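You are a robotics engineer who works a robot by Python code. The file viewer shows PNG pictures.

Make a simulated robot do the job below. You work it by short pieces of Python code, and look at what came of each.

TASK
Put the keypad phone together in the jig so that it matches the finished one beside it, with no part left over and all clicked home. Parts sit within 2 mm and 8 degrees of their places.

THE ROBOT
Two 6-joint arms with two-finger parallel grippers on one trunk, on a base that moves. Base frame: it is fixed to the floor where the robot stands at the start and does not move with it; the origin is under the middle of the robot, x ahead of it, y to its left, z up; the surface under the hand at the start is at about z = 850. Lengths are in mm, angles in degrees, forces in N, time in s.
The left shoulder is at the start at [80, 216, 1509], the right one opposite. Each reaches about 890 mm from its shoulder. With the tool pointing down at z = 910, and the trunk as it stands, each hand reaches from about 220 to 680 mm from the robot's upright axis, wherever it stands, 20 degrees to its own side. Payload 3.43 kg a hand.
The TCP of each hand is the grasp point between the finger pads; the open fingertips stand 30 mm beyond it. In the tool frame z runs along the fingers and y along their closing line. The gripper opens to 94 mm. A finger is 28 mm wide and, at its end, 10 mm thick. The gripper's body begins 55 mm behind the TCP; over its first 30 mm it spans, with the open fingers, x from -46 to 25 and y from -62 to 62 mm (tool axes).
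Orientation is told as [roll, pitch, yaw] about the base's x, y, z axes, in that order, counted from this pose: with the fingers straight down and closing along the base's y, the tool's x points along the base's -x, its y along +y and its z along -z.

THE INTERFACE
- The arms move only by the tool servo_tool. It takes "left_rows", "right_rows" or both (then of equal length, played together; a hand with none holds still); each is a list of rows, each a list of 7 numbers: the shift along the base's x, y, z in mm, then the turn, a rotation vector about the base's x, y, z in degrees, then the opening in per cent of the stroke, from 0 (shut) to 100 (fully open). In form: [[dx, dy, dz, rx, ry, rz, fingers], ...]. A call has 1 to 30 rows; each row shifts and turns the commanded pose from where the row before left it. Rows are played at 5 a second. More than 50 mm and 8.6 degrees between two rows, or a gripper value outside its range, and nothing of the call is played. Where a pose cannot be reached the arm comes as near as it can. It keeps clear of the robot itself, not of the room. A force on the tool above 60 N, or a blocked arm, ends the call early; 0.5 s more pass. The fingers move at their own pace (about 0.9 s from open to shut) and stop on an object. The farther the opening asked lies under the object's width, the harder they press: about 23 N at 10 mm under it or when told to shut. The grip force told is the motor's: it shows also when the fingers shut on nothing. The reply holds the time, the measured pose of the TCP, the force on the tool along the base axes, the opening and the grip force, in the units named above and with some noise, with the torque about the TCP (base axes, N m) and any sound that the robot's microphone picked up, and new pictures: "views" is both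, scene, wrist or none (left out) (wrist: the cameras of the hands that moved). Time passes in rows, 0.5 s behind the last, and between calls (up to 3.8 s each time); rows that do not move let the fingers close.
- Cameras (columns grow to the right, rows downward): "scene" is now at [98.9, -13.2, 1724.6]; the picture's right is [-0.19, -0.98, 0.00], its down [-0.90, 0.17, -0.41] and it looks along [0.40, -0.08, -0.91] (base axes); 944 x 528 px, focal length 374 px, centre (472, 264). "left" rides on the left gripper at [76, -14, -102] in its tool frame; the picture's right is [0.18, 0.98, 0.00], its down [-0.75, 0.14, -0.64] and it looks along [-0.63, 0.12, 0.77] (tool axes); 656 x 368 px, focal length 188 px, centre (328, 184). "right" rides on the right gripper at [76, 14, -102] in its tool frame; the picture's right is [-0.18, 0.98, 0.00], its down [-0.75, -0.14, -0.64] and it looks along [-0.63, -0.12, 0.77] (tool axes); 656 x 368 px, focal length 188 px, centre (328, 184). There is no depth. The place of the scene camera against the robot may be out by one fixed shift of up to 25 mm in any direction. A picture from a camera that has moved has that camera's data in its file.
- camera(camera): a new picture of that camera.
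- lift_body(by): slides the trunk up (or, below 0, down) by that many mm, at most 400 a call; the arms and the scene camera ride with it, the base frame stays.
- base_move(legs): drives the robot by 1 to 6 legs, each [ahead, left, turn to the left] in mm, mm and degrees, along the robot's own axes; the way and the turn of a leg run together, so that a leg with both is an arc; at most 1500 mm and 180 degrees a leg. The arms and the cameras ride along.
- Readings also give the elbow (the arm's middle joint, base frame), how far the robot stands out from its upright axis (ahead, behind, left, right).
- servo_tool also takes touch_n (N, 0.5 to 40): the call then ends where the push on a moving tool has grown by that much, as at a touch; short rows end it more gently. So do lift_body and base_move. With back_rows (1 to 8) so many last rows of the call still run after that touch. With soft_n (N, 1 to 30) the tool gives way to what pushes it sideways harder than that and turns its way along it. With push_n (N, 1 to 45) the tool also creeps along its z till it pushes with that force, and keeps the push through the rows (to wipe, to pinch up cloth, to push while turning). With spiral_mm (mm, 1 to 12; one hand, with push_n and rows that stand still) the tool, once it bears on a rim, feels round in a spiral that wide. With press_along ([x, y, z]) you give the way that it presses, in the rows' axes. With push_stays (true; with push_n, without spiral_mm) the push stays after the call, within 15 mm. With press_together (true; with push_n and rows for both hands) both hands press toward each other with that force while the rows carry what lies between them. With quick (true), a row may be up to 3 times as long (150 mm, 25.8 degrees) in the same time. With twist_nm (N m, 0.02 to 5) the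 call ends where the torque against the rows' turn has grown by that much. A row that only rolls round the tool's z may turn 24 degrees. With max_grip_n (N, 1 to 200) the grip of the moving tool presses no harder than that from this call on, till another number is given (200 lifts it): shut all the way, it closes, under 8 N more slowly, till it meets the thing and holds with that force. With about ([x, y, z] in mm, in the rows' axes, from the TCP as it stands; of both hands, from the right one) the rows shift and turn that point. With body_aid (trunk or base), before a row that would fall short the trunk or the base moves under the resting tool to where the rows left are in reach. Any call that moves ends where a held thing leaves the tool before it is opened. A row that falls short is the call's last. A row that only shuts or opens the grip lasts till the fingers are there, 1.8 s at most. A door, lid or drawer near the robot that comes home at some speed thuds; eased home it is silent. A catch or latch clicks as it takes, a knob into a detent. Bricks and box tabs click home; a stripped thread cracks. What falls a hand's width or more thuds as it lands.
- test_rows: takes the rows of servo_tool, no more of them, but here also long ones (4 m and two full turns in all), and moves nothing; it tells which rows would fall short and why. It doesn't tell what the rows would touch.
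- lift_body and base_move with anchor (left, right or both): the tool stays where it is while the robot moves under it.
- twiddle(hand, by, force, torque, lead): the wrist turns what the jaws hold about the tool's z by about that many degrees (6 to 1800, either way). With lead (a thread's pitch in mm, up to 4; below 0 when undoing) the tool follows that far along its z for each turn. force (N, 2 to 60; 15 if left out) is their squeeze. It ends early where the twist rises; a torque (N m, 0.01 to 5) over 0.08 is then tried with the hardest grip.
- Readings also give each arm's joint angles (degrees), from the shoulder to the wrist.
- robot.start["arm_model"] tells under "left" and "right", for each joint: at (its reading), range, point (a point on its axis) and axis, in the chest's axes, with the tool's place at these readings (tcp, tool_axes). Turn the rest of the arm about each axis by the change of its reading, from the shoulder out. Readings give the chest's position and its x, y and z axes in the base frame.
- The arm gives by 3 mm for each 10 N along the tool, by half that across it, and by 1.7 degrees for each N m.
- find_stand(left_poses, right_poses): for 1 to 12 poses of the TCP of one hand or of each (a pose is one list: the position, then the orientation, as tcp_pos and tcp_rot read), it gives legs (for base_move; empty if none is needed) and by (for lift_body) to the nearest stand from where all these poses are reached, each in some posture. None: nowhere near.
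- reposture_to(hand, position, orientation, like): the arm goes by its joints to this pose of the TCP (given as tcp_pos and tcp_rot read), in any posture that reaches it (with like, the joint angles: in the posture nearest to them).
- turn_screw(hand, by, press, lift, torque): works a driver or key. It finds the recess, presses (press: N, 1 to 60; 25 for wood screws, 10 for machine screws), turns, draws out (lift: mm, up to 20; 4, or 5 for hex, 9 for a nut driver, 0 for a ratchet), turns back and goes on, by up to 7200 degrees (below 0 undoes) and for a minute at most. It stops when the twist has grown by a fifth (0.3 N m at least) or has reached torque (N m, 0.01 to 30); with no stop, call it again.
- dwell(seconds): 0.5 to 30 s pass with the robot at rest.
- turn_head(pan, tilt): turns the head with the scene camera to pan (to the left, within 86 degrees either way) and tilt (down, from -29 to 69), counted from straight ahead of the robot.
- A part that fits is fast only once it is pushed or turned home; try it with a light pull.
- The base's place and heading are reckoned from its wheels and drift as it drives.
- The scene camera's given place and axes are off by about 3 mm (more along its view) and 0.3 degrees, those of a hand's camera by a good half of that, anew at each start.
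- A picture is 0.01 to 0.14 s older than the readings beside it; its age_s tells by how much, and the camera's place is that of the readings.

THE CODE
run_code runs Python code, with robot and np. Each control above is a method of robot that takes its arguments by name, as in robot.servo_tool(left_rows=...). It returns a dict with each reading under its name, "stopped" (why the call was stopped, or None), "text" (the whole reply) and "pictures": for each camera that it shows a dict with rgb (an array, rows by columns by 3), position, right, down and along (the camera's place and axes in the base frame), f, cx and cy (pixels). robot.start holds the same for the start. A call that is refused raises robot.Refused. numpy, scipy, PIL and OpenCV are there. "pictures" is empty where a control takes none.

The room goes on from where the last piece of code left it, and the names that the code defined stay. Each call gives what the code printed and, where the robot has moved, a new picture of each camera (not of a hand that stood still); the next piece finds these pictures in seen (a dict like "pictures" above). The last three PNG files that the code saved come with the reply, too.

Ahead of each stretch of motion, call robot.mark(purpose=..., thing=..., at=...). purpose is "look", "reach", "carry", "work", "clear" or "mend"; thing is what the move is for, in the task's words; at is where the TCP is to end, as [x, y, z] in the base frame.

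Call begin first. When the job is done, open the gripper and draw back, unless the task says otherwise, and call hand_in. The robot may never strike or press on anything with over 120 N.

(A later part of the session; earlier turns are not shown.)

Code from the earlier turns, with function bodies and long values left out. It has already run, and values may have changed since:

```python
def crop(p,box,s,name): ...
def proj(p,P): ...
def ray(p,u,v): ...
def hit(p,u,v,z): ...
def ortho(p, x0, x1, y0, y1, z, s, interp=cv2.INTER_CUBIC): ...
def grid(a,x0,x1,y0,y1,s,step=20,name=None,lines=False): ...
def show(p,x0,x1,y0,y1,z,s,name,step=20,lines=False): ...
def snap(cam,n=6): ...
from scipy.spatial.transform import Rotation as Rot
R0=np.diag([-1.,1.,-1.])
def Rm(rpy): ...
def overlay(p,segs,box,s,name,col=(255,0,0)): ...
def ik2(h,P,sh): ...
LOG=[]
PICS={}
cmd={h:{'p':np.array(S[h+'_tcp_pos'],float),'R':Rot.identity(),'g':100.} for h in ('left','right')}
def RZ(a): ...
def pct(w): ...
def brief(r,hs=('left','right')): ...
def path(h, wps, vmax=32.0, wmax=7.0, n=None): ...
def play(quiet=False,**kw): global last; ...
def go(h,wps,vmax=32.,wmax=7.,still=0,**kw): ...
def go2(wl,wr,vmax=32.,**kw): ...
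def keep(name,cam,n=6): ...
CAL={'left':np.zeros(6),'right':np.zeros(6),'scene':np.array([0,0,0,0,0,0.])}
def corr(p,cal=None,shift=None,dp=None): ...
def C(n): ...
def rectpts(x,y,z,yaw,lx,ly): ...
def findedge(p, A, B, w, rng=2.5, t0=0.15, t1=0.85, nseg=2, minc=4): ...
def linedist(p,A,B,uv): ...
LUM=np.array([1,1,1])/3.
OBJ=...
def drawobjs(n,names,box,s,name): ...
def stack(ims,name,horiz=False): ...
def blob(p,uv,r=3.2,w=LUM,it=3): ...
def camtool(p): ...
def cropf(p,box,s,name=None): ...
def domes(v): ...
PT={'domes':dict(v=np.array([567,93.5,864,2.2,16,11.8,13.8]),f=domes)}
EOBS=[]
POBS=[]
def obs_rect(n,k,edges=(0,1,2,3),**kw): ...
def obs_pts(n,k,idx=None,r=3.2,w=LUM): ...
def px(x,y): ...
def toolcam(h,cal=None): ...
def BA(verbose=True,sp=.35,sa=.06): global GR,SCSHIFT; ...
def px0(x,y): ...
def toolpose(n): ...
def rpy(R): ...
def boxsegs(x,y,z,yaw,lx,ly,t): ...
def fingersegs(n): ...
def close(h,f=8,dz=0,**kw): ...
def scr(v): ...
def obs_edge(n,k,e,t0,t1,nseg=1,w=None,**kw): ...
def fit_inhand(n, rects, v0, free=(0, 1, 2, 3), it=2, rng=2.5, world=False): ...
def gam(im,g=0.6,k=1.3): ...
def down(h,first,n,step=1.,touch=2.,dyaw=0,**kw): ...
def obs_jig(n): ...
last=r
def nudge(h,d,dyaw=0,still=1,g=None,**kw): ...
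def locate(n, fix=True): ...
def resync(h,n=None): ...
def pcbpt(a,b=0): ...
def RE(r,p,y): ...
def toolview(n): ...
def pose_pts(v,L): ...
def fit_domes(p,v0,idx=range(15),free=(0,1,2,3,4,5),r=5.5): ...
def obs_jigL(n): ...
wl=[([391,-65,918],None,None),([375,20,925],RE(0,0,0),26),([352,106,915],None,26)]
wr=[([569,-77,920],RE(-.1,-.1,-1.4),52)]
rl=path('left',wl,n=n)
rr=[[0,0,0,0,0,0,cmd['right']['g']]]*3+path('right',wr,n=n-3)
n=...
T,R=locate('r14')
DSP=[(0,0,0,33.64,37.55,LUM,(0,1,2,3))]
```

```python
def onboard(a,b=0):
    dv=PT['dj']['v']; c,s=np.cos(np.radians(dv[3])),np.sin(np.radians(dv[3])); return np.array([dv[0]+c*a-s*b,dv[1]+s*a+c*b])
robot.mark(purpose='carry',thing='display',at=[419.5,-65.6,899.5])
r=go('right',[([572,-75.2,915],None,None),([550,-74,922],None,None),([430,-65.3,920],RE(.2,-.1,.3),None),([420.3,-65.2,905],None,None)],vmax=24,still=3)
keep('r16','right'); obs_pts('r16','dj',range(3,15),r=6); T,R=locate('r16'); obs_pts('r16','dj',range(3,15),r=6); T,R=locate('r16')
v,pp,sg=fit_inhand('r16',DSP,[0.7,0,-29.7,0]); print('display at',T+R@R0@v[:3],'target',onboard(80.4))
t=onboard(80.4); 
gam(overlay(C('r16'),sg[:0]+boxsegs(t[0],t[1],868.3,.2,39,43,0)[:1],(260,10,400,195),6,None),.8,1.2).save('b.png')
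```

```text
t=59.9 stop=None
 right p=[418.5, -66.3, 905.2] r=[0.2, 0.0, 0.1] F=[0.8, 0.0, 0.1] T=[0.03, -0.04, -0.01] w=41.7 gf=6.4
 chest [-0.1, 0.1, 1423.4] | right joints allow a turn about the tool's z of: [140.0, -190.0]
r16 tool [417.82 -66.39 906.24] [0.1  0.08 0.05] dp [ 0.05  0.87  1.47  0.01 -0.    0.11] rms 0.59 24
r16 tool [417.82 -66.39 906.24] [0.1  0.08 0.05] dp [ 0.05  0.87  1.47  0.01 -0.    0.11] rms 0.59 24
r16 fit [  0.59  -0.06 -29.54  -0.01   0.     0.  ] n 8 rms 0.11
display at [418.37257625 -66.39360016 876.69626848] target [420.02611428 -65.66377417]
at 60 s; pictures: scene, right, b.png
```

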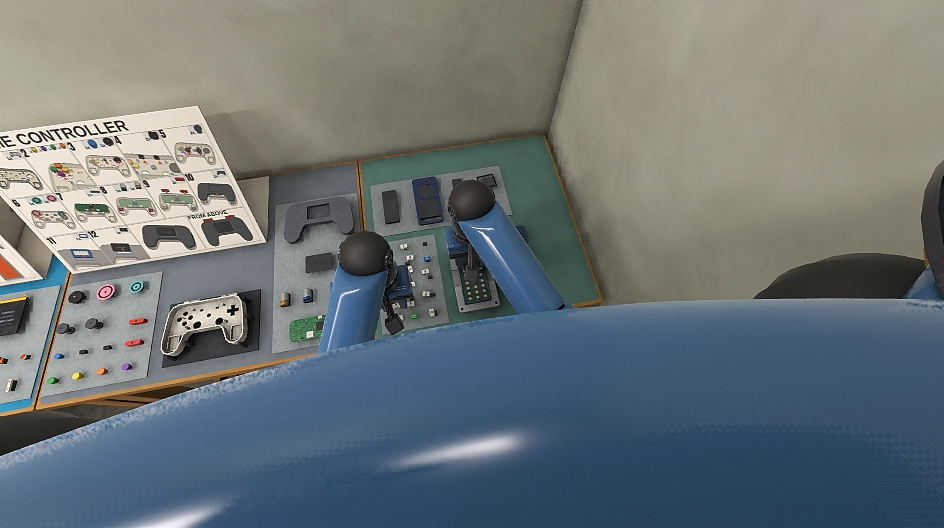

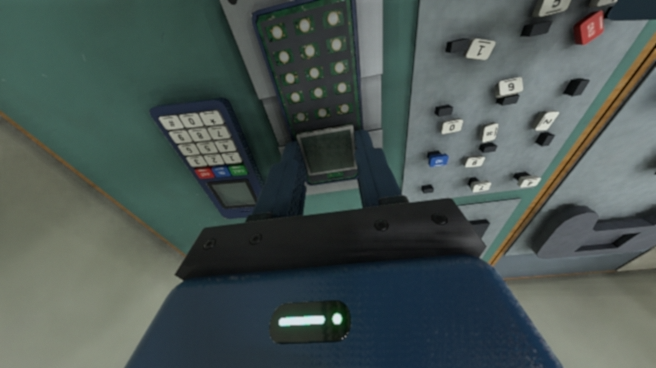

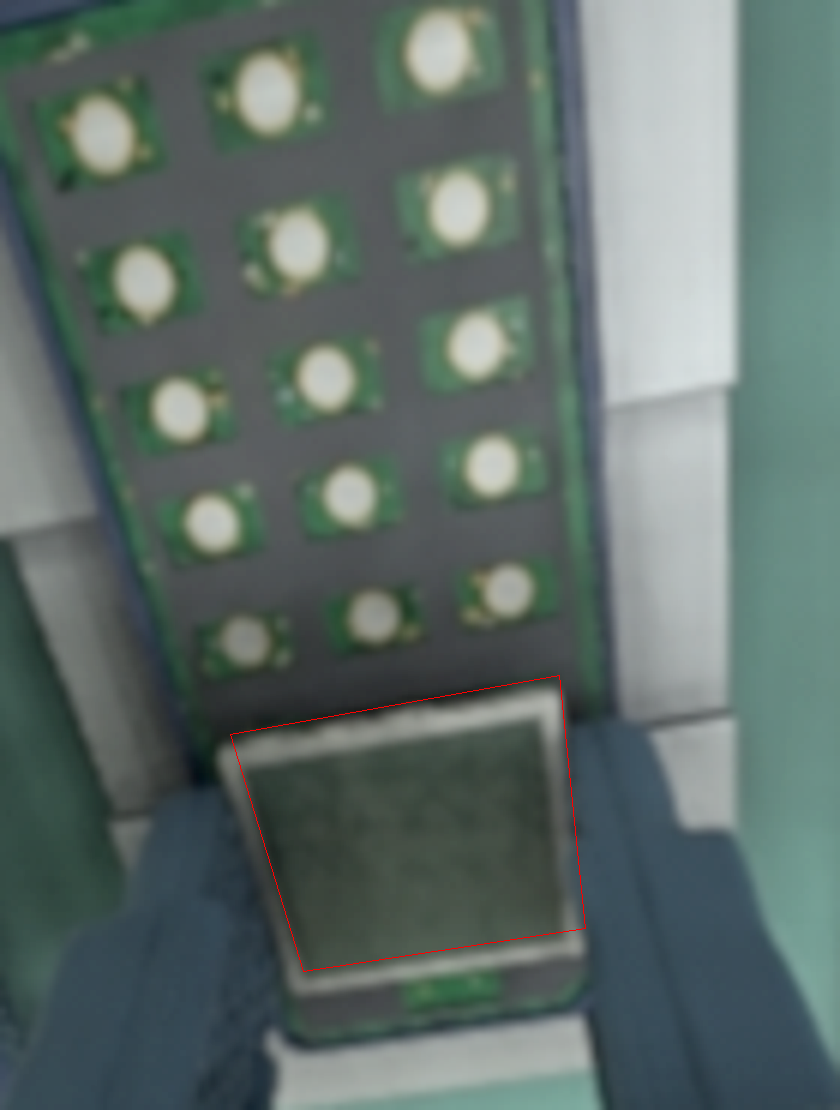

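```python
obs_pts('r16','dj',r=6); obs_edge('r16','jig',1,.68,.85,2);obs_edge('r16','jig',3,.18,.32,1); obs_edge('r16','jig',0,.3,.7,2)
BA(False,sp=.6,sa=.05); print(PT['dj']['v'].round(2),OBJ['jig']['v'].round(2))
T,R=toolpose('r16'); v,pp,sg=fit_inhand('r16',DSP,[0.7,0,-29.7,0]); P=T+R@R0@v[:3]; t=onboard(80.4); print(P,t,rpy(R))
e=t-P[:2]; g=cmd['right']['g']
r=play(right_rows=[[e[0]*.9,e[1]*.9,-1.5,0,0,.1,g],[0,0,-1,0,0,0,g],[0,0,-.5,0,0,0,g]]+[[0,0,-.6,0,0,0,g]]*9,touch_n=3)
keep('r17','right'); obs_pts('r17','dj',range(3,15),r=6); T,R=locate('r17')
v,pp,sg=fit_inhand('r17',DSP,[0.7,0,-29.7,0]); print('display at',T+R@R0@v[:3],'target',t)
gam(overlay(C('r17'),boxsegs(t[0],t[1],868.3,.2,39,43,0)[:1],(270,95,390,195),9,None),.8,1.2).save('b.png')
```

```text
[339.67 -66.12 866.14   0.18  16.54  12.    14.04] [393.34 -65.61 861.99   0.03 158.67  88.52]
r16 fit [  0.61  -0.04 -29.59  -0.01   0.     0.  ] n 8 rms 0.11
[418.43167756 -66.58564142 876.16670893] [420.07422308 -65.87053022] [ 0.10286084  0.07370432 -0.04100534]
t=62.7 stop=stopped in row 11 (right hand): the force on the tool changed by as much as was asked; the commanded pose now lies on the row's line, as far along as the tool got
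 right p=[421.1, -65.4, 900.0] r=[0.2, -0.1, 0.5] F=[0.0, 0.1, 0.9] T=[-0.01, -0.03, 0.04] w=41.7 gf=6.4
 chest [-0.1, 0.2, 1423.4] | right joints allow a turn about the tool's z of: [140.0, -190.0] / stopped in row 11 (right hand): the force on the tool changed by as much as was asked; the commanded pose now lies on the row's line, as far along as the tool got
r17 tool [420.43 -65.96 900.03] [0.13 0.03 0.39] dp [ 0.39 -0.9   0.1  -0.   -0.01  0.  ] rms 0.93 24
r17 fit [  0.62  -0.07 -29.61  -0.06   0.     0.  ] n 8 rms 0.1
display at [421.0431701  -65.95153668 870.41444144] target [420.07422308 -65.87053022]
at 63 s; pictures: scene, right, b.png
```

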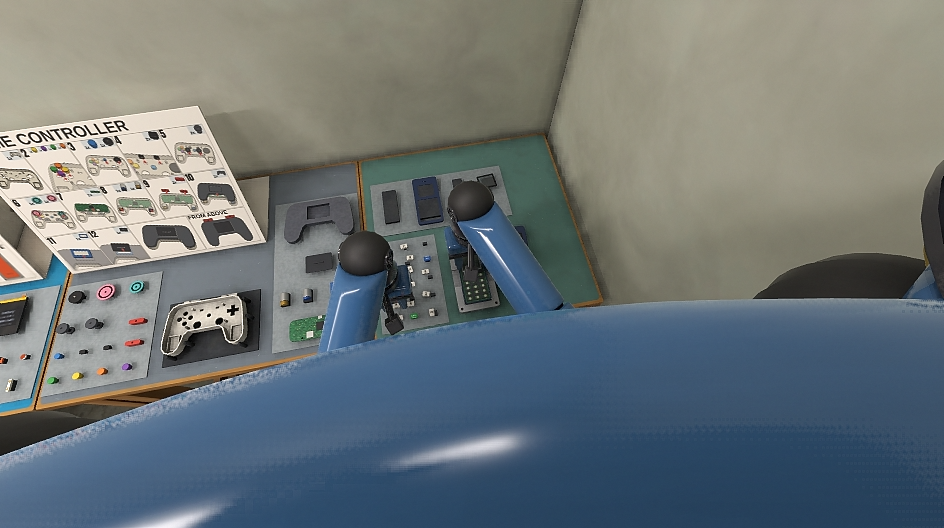

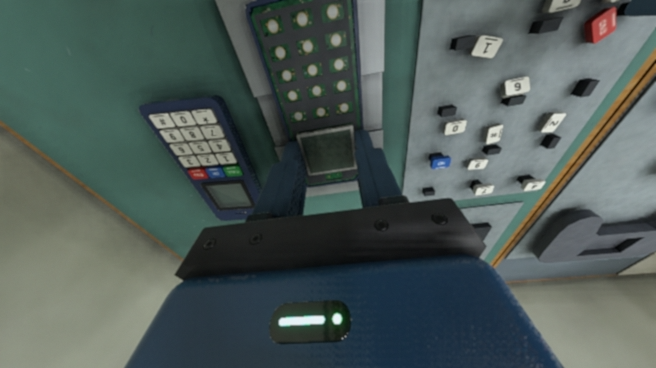

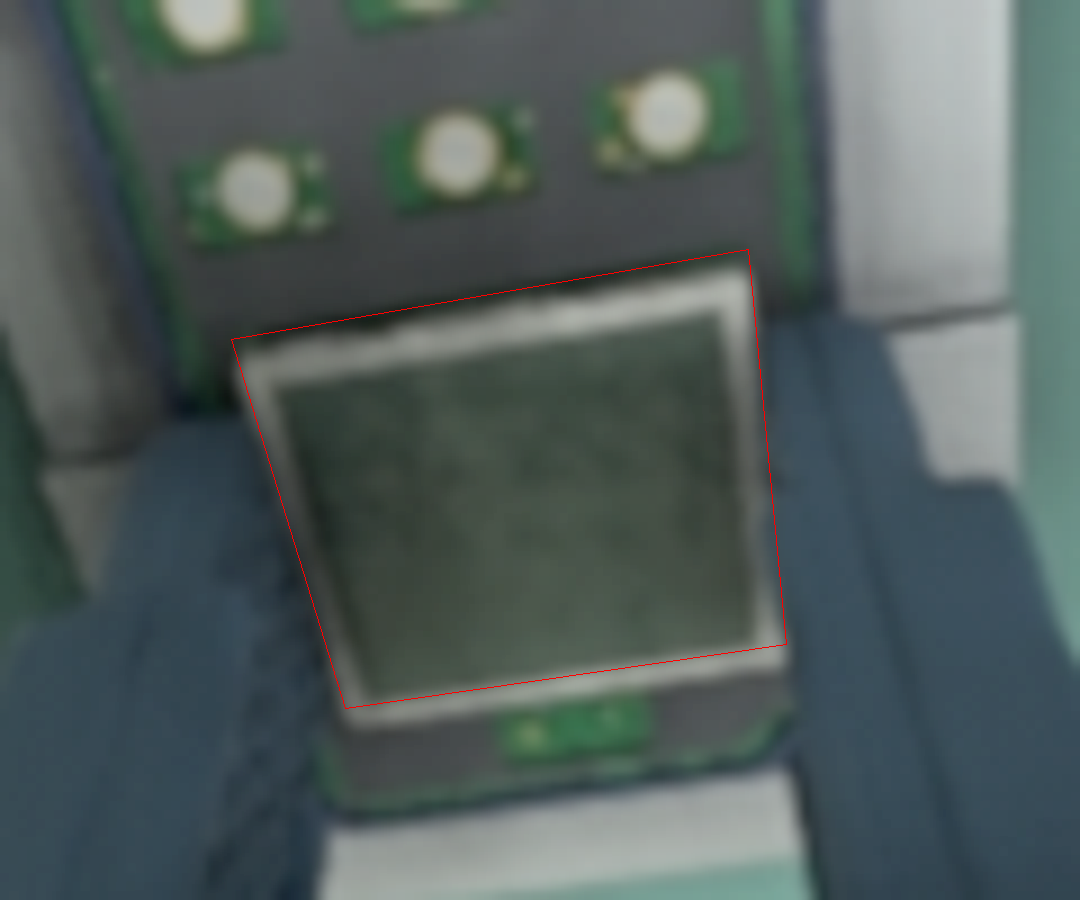

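```python
import re
def play(quiet=False,**kw):
    r=robot.servo_tool(**kw); LOG.append((kw,{k:v for k,v in r.items() if k!='pictures'}))
    hs=[h for h in ('left','right') if kw.get(h+'_rows')]
    m=re.search(r'row (\d+)',r['stopped'] or '')
    for h in hs:
        rows=kw[h+'_rows']; nb=kw.get('back_rows',0)
        done=rows[:int(m.group(1))] if m else rows
        if m and nb: done=done+rows[-nb:]
        for row in done:
            cmd[h]['p']=cmd[h]['p']+np.array(row[:3]); cmd[h]['R']=Rot.from_rotvec(row[3:6],degrees=True)*cmd[h]['R']; cmd[h]['g']=row[6]
        if r['stopped'] or kw.get('push_n'): cmd[h]['p'][2]=r[h+'_tcp_pos'][2]-(0.3*r[h+'_force'][2] if kw.get('push_n') else 0)
    if not quiet: brief(r,hs)
    global last; last=r
    return r
def brief(r,hs=('left','right')):
    s='t=%.1f %s'%(r['t'],(r['stopped'] or '')[:70])
    for h in hs: s+=' | %s p=%s r=%s F=%s w=%s gf=%s'%(h,r[h+'_tcp_pos'],r[h+'_tcp_rot'],r[h+'_force'],r[h+'_gripper_width'],r[h+'_finger_force'])
    known=('t:','left_','right_','trunk travel','robot x','stands out','chest','head pan','left joints','right joints','stopped in row')
    ex=[l for l in r['text'].split('\n') if not l.startswith(known)]
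    print(s,' / '.join(ex).upper())
cmd['right']['p']=np.array([421.78,-64.56,900.])
r=play(right_rows=[[-.5,.05,.4,0,0,-.1,g],[-.45,.05,0,0,0,0,g],[0,0,0,0,0,0,g],[0,0,0,0,0,0,g]]+[[0,0,-.6,0,0,0,g]]*9,touch_n=7)
keep('r18','right'); obs_pts('r18','dj',range(3,15),r=6); T,R=locate('r18')
v,pp,sg=fit_inhand('r18',DSP,[0.7,0,-29.7,0]); print('display at',T+R@R0@v[:3],'target',t,cmd['right']['p'])
gam(overlay(C('r18'),boxsegs(t[0],t[1],868,.2,39,43,0)[:1],(270,95,390,195),9,None),.8,1.2).save('b.png')
```

```text
t=65.5 stopped in row 12 (right hand): the force on the tool changed by as mu | right p=[419.0, -64.7, 898.9] r=[0.2, -0.1, 0.5] F=[0.3, 0.0, 1.7] w=41.7 gf=7.2 
r18 tool [419.49 -65.62 899.78] [0.06 0.09 0.44] dp [-0.05 -0.4   0.52 -0.   -0.   -0.01] rms 0.75 24
r18 fit [  0.64  -0.08 -29.62  -0.05   0.     0.  ] n 8 rms 0.09
display at [420.07484175 -65.66608873 870.15806225] target [420.07422308 -65.87053022] [420.83 -64.46 898.9 ]
at 66 s; pictures: scene, b.png
```

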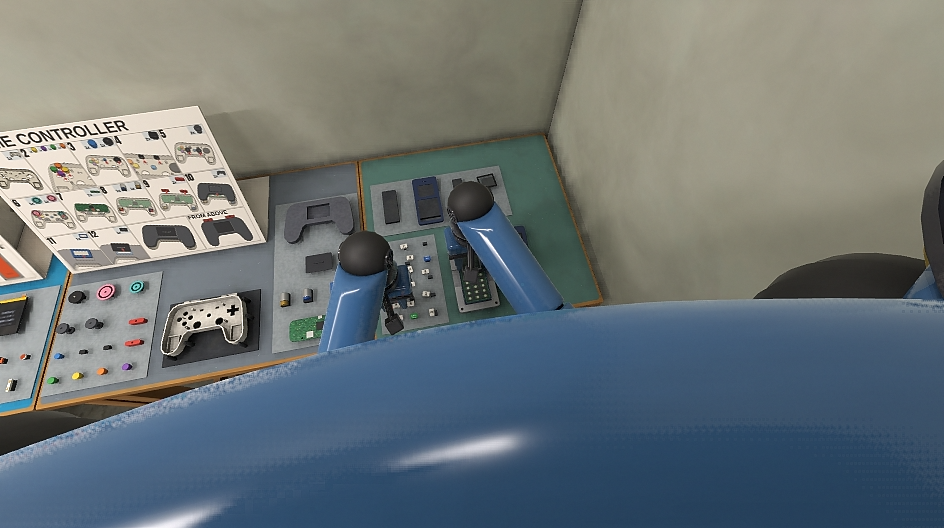

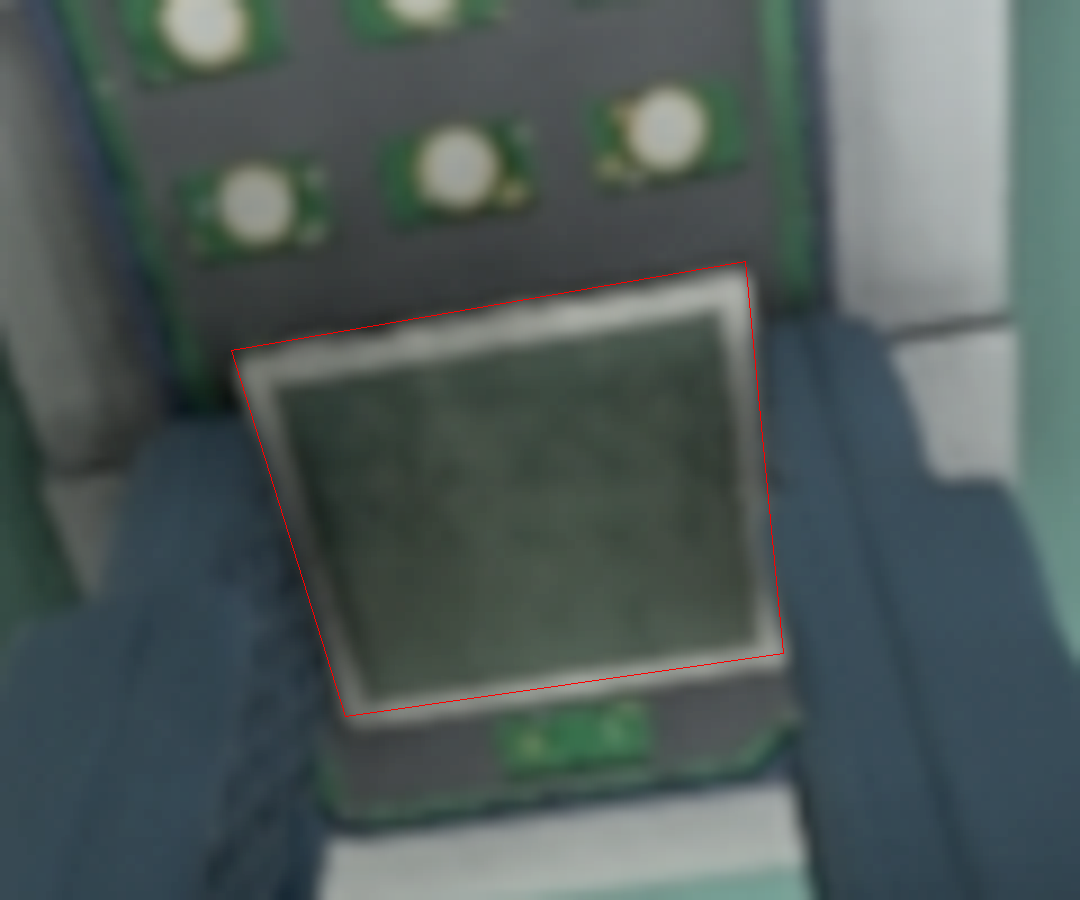

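```python
r=nudge('right',[0,0,0],g=47,still=0)
keep('r19','right'); obs_pts('r19','dj',range(3,15),r=6); T,R=locate('r19')
v,pp,sg=fit_inhand('r19',DSP,[420,-65.8,869.2,0.2],world=True)
v2,pp,sg=fit_inhand('r19',DSP,v,world=True,free=range(6))
gam(overlay(C('r19'),sg,(270,95,390,195),9,None),.8,1.2).save('b.png')
```

```text
t=66.3  | right p=[419.0, -64.7, 898.9] r=[0.2, -0.1, 0.5] F=[-0.2, 0.8, 0.4] w=46.7 gf=0.1 
r19 tool [419.49 -65.44 899.75] [0.02 0.09 0.44] dp [-0.06 -0.26  0.48 -0.   -0.    0.  ] rms 0.74 24
r19 fit [419.85 -65.93 869.01  -0.06   0.     0.  ] n 8 rms 0.15
r19 fit [419.56 -65.86 869.52  -0.3   -0.66   1.21] n 8 rms 0.04
at 66 s; pictures: scene, right, b.png
```

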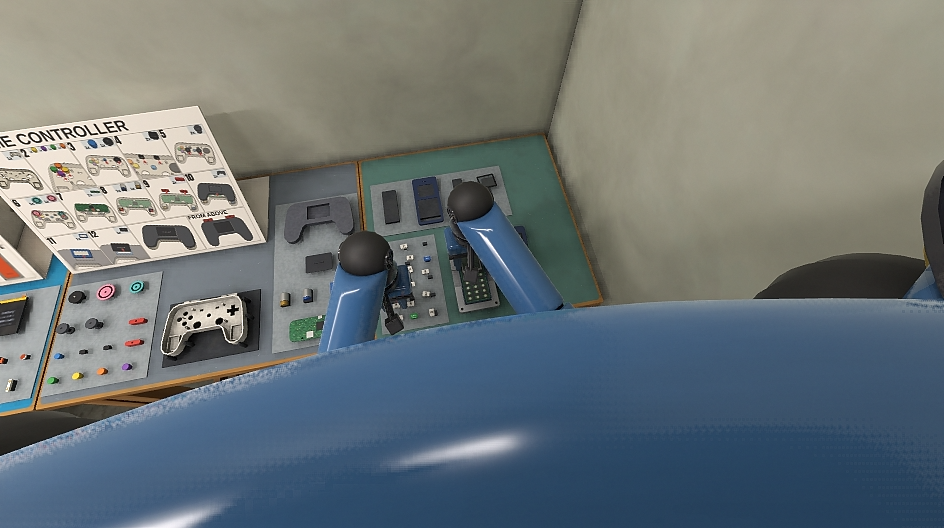

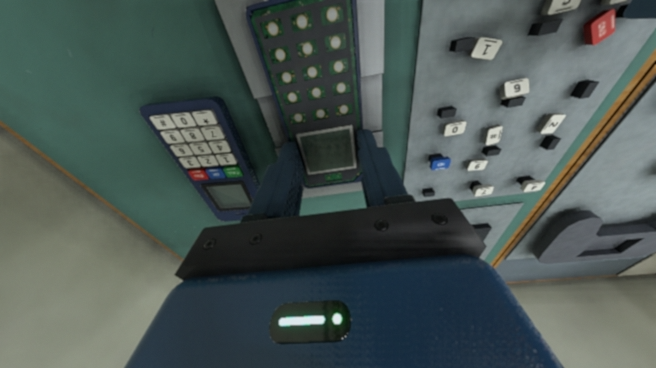

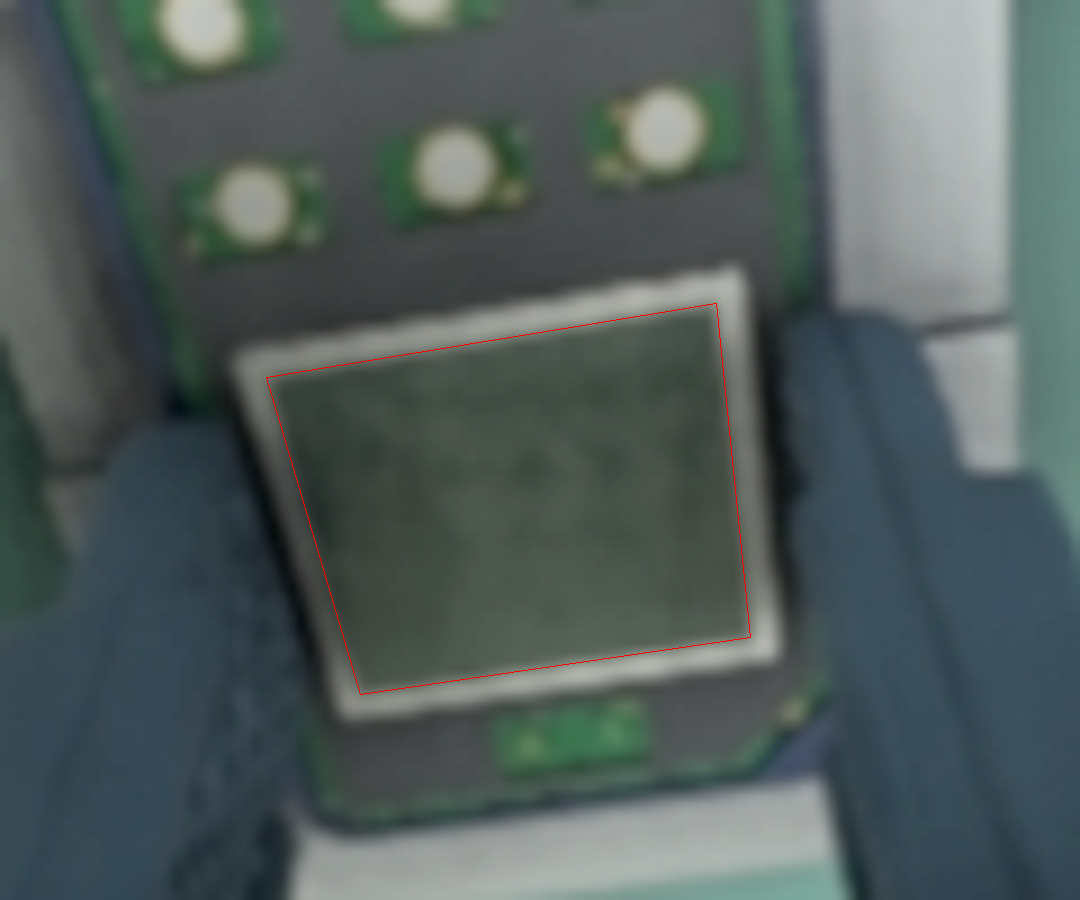

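```python
robot.mark(purpose='work',thing='display',at=[420,-65.8,900.5])
r=play(right_rows=[[0,0,3.5,0,0,0,pct(44)],[0,0,0,0,0,0,0]]+[[0,0,-1.1,0,0,0,0]]*9,touch_n=12)
keep('r20','right'); obs_pts('r20','dj',range(3,15),r=6); T,R=locate('r20')
gam(cropf(PICS['r20'],(270,95,390,195),9),.8,1.2).save('b.png')
stack([gam(show(C(n),555,585,-165,-130,862,14,None,5),.8,1.2) for n in ('r1','r2','r13','r14')],'a.png',True)
```

```text
t=72.3 stopped in row 10 (right hand): the force on the tool changed by as mu | right p=[420.1, -65.5, 901.5] r=[0.1, 0.0, 0.4] F=[0.8, 0.3, 0.9] w=0.0 gf=10.4 HEARD: SNAP
r20 tool [419.6  -65.84 901.38] [-0.01  0.07  0.36] dp [-0.86 -1.08 -1.02  0.    0.01 -0.  ] rms 0.95 24
at 72 s; pictures: scene, right, b.png, a.png
```

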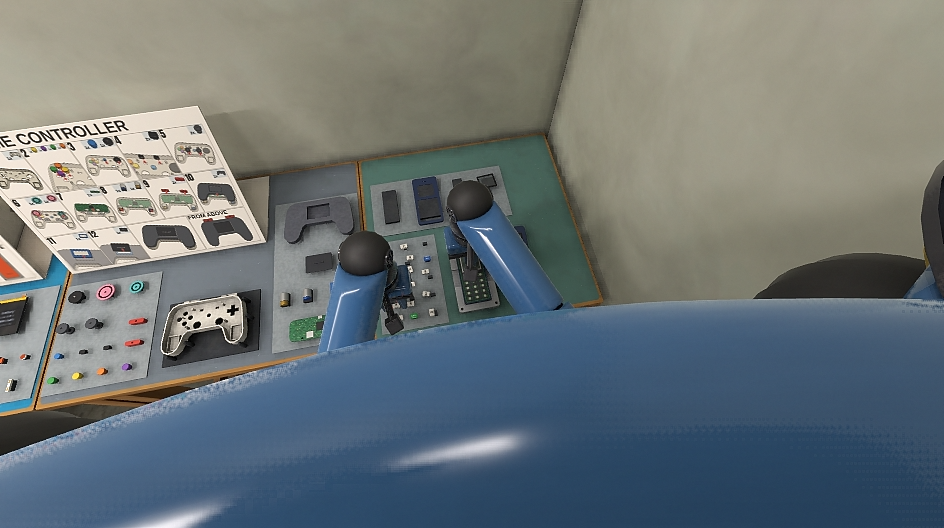

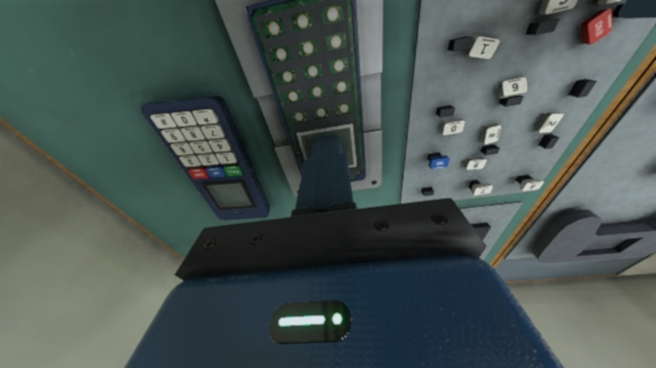

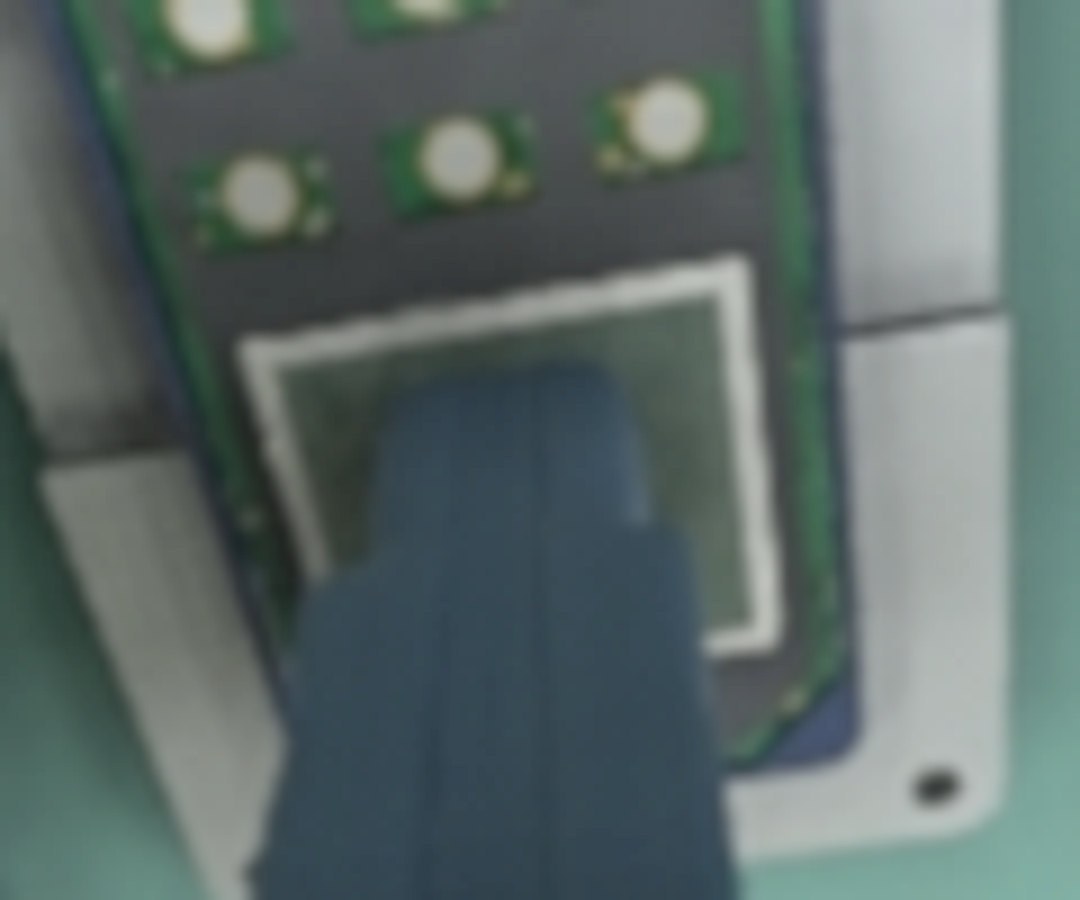

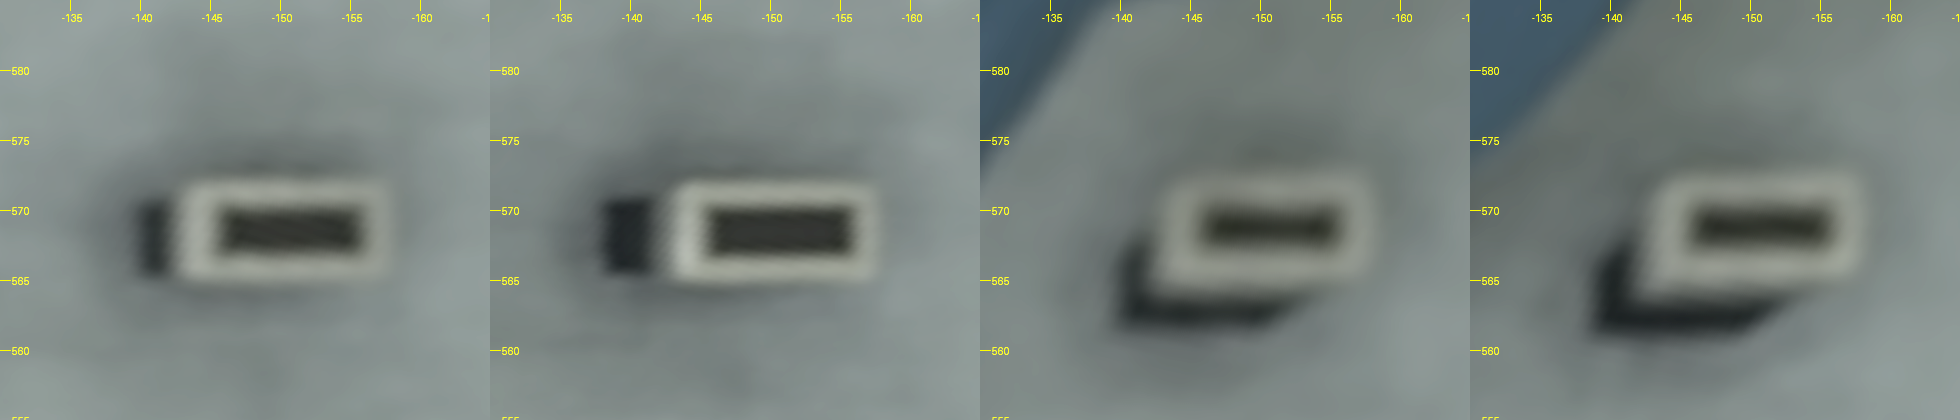

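```python
OBJ['ear']=dict(v=np.array([568.6,-150.7,862.3,0,3.6,10.3]),w=LUM)
for n in ('r1','r2','r13','r14'): obs_rect(n,'ear',rng=1.5,nseg=1,t0=.25,t1=.75)
BA(False,sp=.6,sa=.05); print(OBJ['ear']['v'],PT['dj']['v'])
robot.mark(purpose='reach',thing='earpiece',at=[576.6,-150.7,892.3])
r=go('right',[([421,-64.5,918],None,None),([560,-140,918],RE(.2,-.1,0),24),([578,-150,902],None,24)],vmax=28,still=2)
keep('r21','right'); obs_rect('r21','ear',rng=2.5,nseg=1,t0=.25,t1=.75); obs_rect('r21','mat',(2,),nseg=6,minc=2,rng=3); obs_edge('r21','mat',1,.3,.95,3,minc=2,rng=3)
T,R=locate('r21'); print(cmd['right']['p'])
gam(drawobjs('r21',['ear'],(270,95,390,195),9,None),.8,1.2).save('b.png')
```

```text
[ 568.56067139 -150.63976667  862.25587932 -100.61727615   -0.71692842   -1.88350747] [339.75921311 -65.93379677 866.08829364   0.18902731  16.55036695  11.98434584  14.03815722]
t=75.4  | right p=[575.4, -150.6, 901.5] r=[0.2, 0.1, 0.0] F=[0.2, -0.1, 0.6] w=24.4 gf=0.1 
r21 tool [ 576.7  -150.61  901.07] [-0.    0.22  0.08] dp [-0.23 -0.41  0.05 -0.01  0.    0.01] rms 1.53 8
[ 578. -150.  902.]
at 75 s; pictures: scene, right, b.png
```

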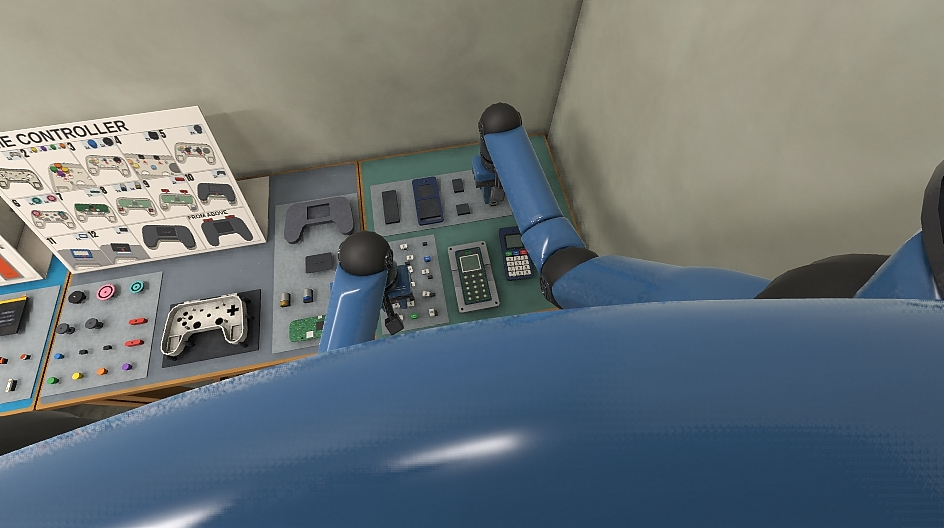

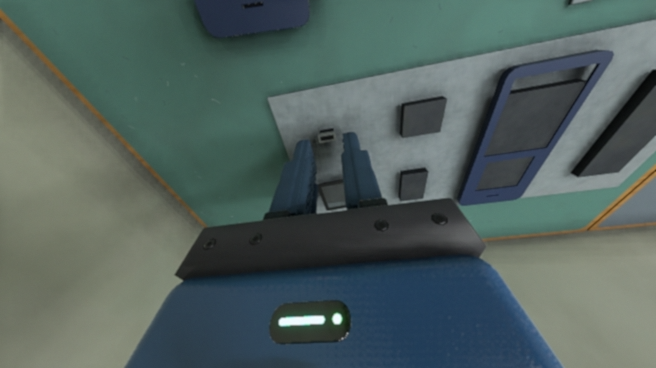

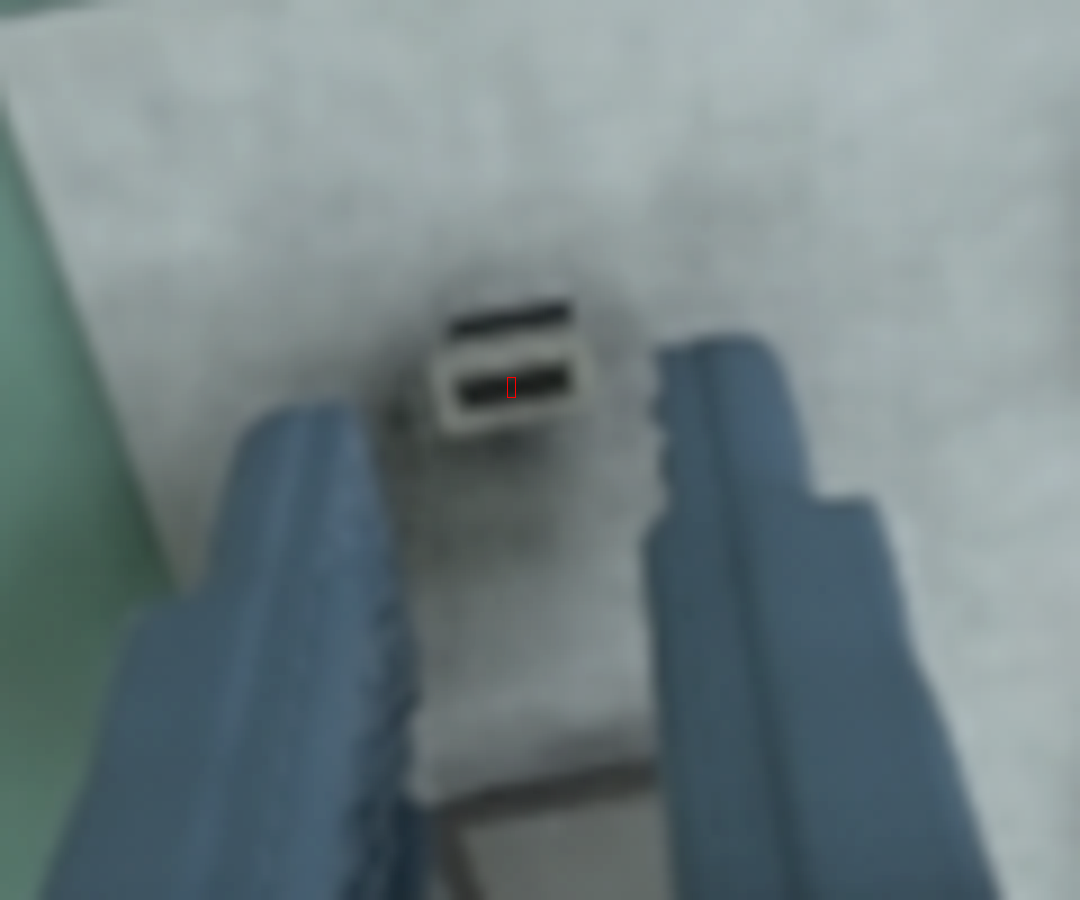

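```python
EOBS[:]=[o for o in EOBS if o[1]!='ear']; OBJ.pop('ear')
def slot(p,x,y,z):
    for i in range(4):
        a=ortho(p,x-3,x+3,y-6.6,y+6.6,z,10)@LUM; w=np.clip((a.min()+.55*(np.percentile(a,90)-a.min()))-a,0,None)
        xs=x+3-(np.arange(a.shape[0])+.5)/10; ys=y+6.6-(np.arange(a.shape[1])+.5)/10
        x,y=(w.sum(1)@xs)/w.sum(),(w.sum(0)@ys)/w.sum()
    return np.array([x,y,z])
PT['ear']=dict(v=np.array([568.6,-150.7,862.3]),f=lambda v:np.array([v]))
for n in ('r1','r2','r13','r14','r21'): POBS.append((n,'ear',0,proj(C(n),slot(C(n),568.6,-150.7,862.3))))
BA(False,sp=.6,sa=.05); ev=PT['ear']['v']; print(ev,PT['dj']['v'],OBJ['disp']['v']); T,R=toolpose('r21'); print(T)
zt=ev[2]+30
r=go('right',[(cmd['right']['p']+[ev[0]+8-T[0],ev[1]-T[1],zt-T[2]],None,None)],vmax=5,still=3)
keep('r22','right'); POBS.append(('r22','ear',0,proj(C('r22'),slot(C('r22'),*ev)))); obs_rect('r22','mat',(2,),nseg=6,minc=2,rng=3); obs_edge('r22','mat',1,.3,.95,3,minc=2,rng=3)
T,R=locate('r22')
if abs(T[2]-zt)<.55:
    r=close('right',8); keep('r23','right')
    gam(cropf(PICS['r23'],(290,110,370,170),12),.8,1.2).save('b.png')
```

```text
[ 568.5214912  -150.29491053  862.47816254] [339.77066811 -65.93151259 866.08187888   0.19353012  16.55015695  11.98422475  14.03813823] [571.41338392 -75.6543958  862.45884715  -1.42362963  33.64173224  37.5680876 ]
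[ 576.71556765 -150.50911668  901.10873097]
t=76.9  | right p=[575.4, -151.4, 891.7] r=[0.2, 0.1, 0.0] F=[0.3, -0.6, 0.0] w=24.4 gf=0.0 
r22 tool [ 576.23 -150.48  892.54] [0.08 0.2  0.07] dp [ 0.47 -1.7   0.13 -0.01 -0.01  0.01] rms 0.3 7
t=78.5  | right p=[575.6, -151.3, 891.8] r=[0.2, 0.2, 0.0] F=[-1.3, 0.9, -0.1] w=13.5 gf=6.5
at 79 s; pictures: scene, right, b.png
```

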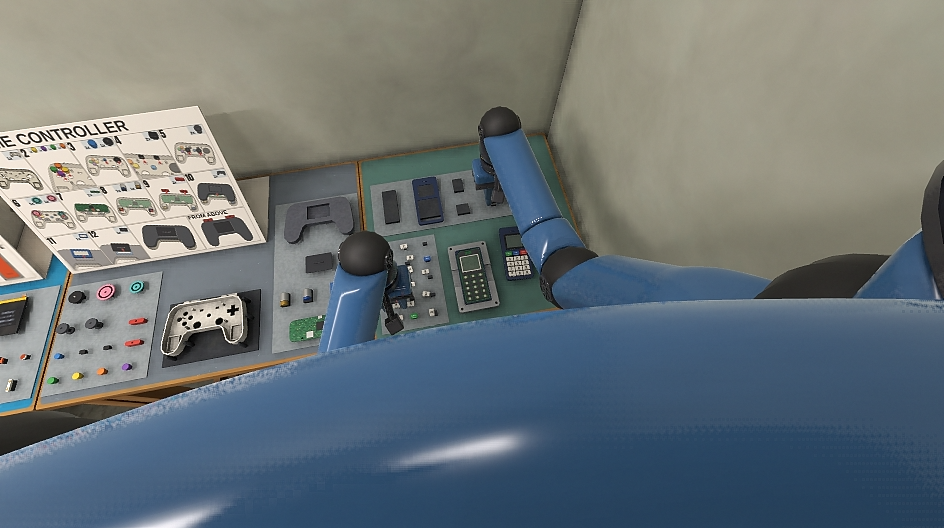

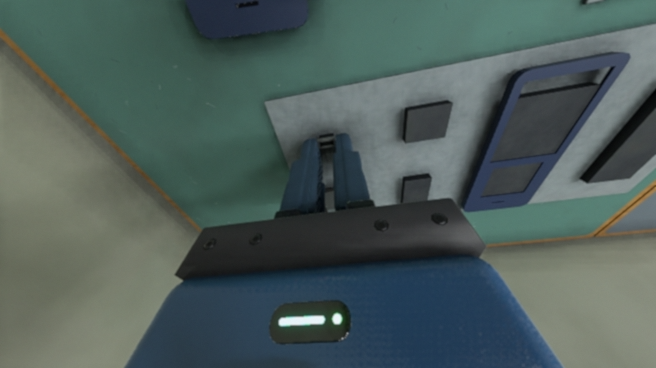

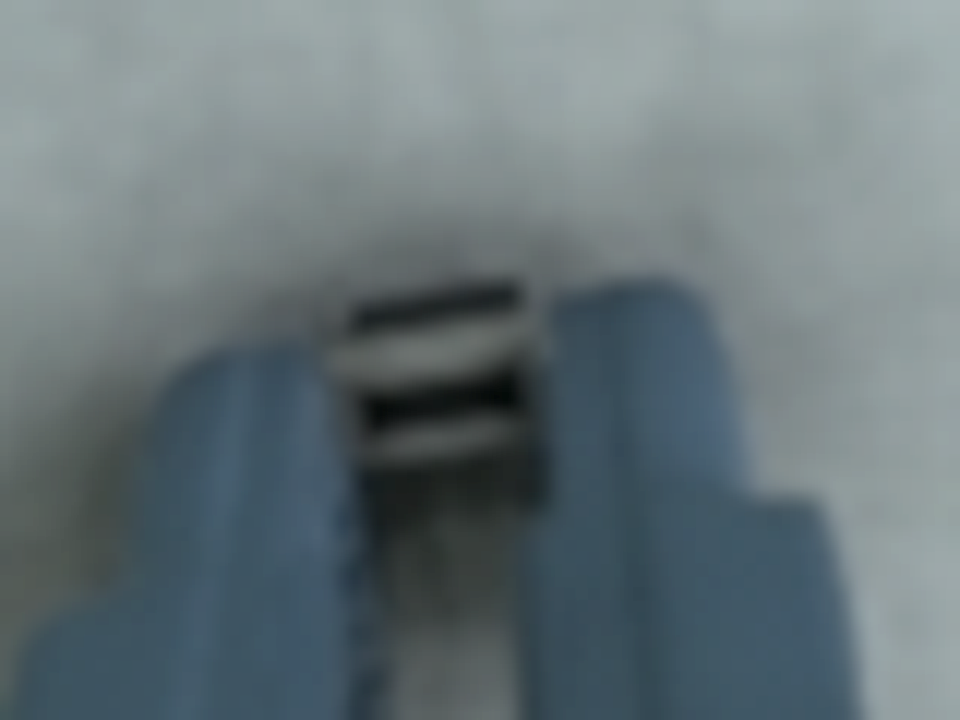

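```python
def slotx(n,x=-7.7,z=-30.06):
    p=toolview(n); a=(ortho(p,x-3,x+3,-3,3,z,10)@LUM).mean(1); xs=x+3-(np.arange(len(a))+.5)/10
    w=np.clip(a.min()+.5*(min(a[:15].max(),a[-15:].max())-a.min())-a,0,None); return (w@xs)/w.sum()
print(slotx('r22'),slotx('r23'))
ex=slotx('r23'); t=onboard(107.2); print(t)
robot.mark(purpose='carry',thing='earpiece',at=[t[0]-ex,t[1],899.7])
c=np.r_[t[0]-ex+1.2,t[1]+1.1]
r=go('right',[(cmd['right']['p']+[0,0,22],None,None),([c[0],c[1],920],RE(.2,-.1,.1),None),([c[0],c[1],905],None,None)],vmax=22,still=3)
keep('r24','right'); obs_pts('r24','dj',range(0,6),r=6); T,R=locate('r24'); obs_pts('r24','dj',range(0,6),r=6); obs_edge('r24','jig',1,.08,.3,2);obs_edge('r24','jig',3,.7,.92,2); T,R=locate('r24')
print(slotx('r24'),cmd['right']['p'])
gam(overlay(C('r24'),boxsegs(t[0],t[1],867.8,.2,8,15,0)[:1],(290,100,370,170),12,None),.8,1.2).save('b.png')
```

```text
-7.634357771679645 -7.742394236947314
[446.97005658 -65.56941979]
t=81.2  | right p=[453.7, -65.1, 903.0] r=[0.2, 0.2, 0.0] F=[0.1, 0.2, 0.1] w=13.5 gf=6.5 
r24 tool [453.78 -66.49 903.62] [-0.05  0.3   0.1 ] dp [ 0.6  -0.33  0.81 -0.01 -0.01  0.01] rms 0.52 12
r24 tool [453.78 -66.32 903.68] [-0.03  0.31  0.22] dp [ 0.57 -0.35  0.88  0.01 -0.    0.14] rms 2.0 16
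-7.791169481886509 [455.91245082 -64.46941979 905.        ]
at 81 s; pictures: scene, right, b.png
```

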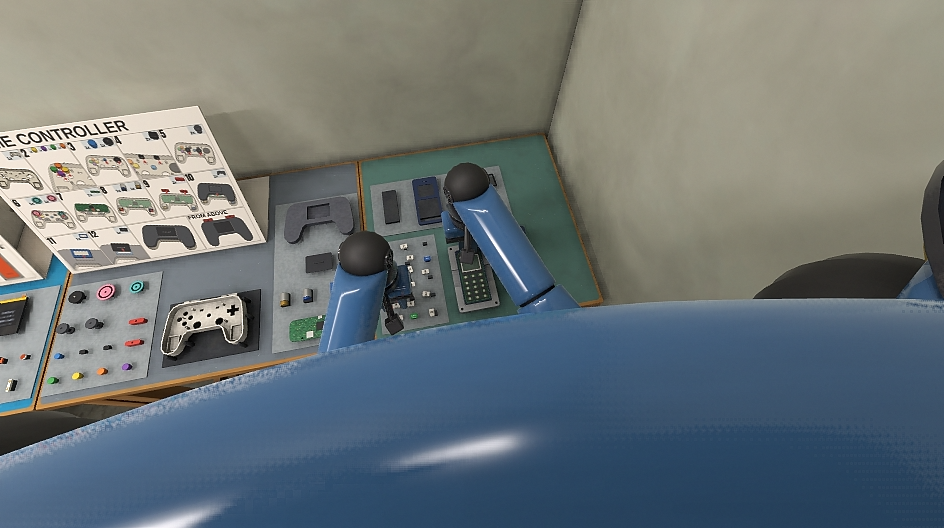

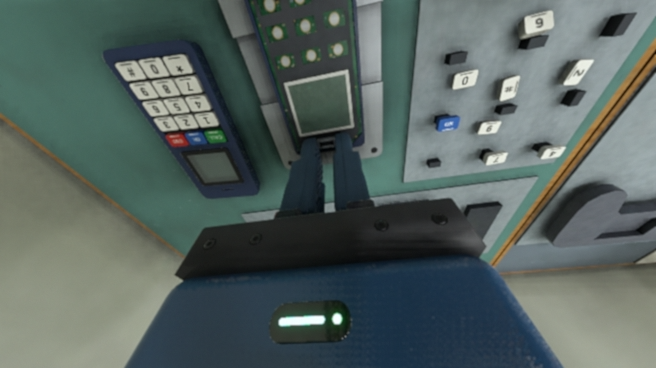

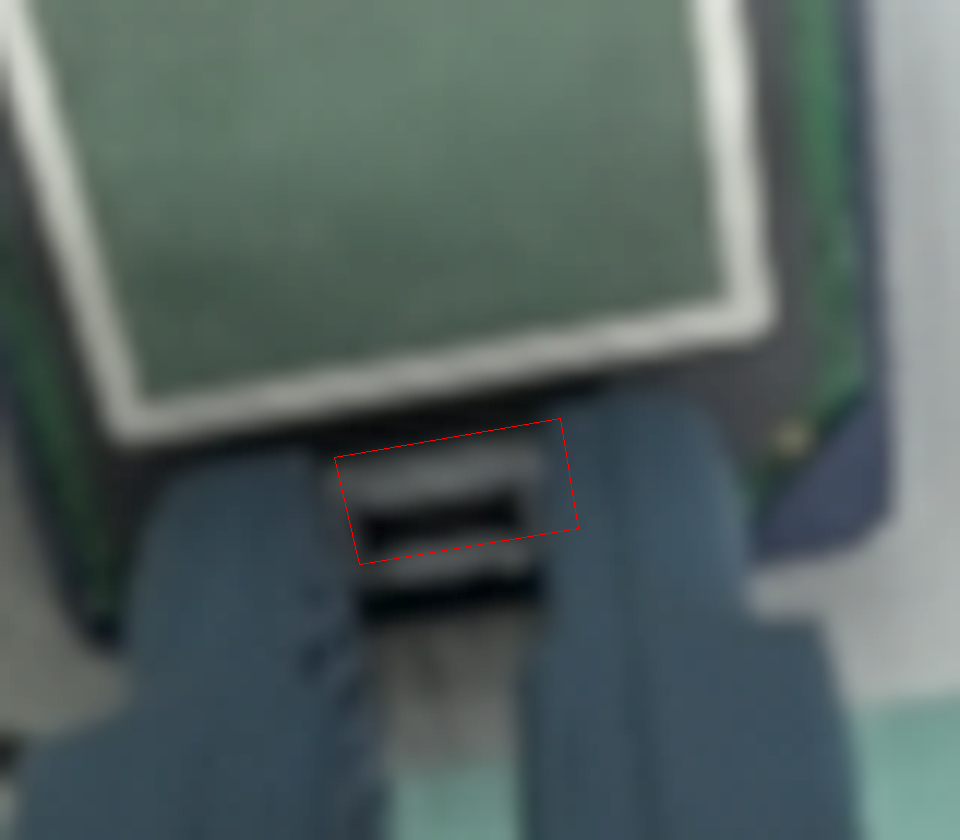

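```python
EOBS[:]=[o for o in EOBS if not(o[0]=='r24' and o[1]=='jig')]; locate('r24')
v,pp,sg=fit_inhand('r24',DSP,[419.9,-65.8,869.2,0.1],world=True)
OBJ['dspj']=dict(v=np.r_[v[:4],33.64,37.55],w=LUM)
g=cmd['right']['g']
r=play(right_rows=[[.3,.3,-.6,0,0,0,g]]+[[0,0,-.45,0,0,0,g]]*14,touch_n=3)
def locR(n,idx=range(0,6)):
    for i in range(2):
        obs_pts(n,'dj',idx,r=6); obs_rect(n,'dspj',rng=2.5); T,R=locate(n)
    return T,R
keep('r25','right'); T,R=locR('r25'); print(T+R@R0@[slotx('r25'),0,-30.06],t)
gam(overlay(C('r25'),boxsegs(t[0],t[1],867.8,.2,8,15,0)[:1],(290,100,370,170),12,None),.6,1.2).save('b.png')
```

```text
r24 tool [453.78 -66.49 903.62] [-0.05  0.3   0.1 ] dp [ 0.6  -0.33  0.81 -0.01 -0.01  0.01] rms 0.52 12
r24 fit [419.71 -65.62 869.11   0.12   0.     0.  ] n 8 rms 0.04
t=84.0 stopped in row 12 (right hand): the force on the tool changed by as mu | right p=[455.3, -64.9, 898.6] r=[0.1, 0.2, 0.0] F=[0.5, -0.1, 1.0] w=13.5 gf=6.5 
r25 tool [454.24 -65.29 899.34] [-0.04  0.22  0.02] dp [-0.18 -1.26  0.72 -0.01  0.    0.04] rms 0.35 20
r25 tool [454.24 -65.29 899.34] [-0.04  0.22  0.02] dp [-0.17 -1.26  0.71 -0.01  0.    0.04] rms 0.35 20
[446.34877148 -65.31533148 869.30835731] [446.97005658 -65.56941979]
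at 84 s; pictures: scene, right, b.png
```

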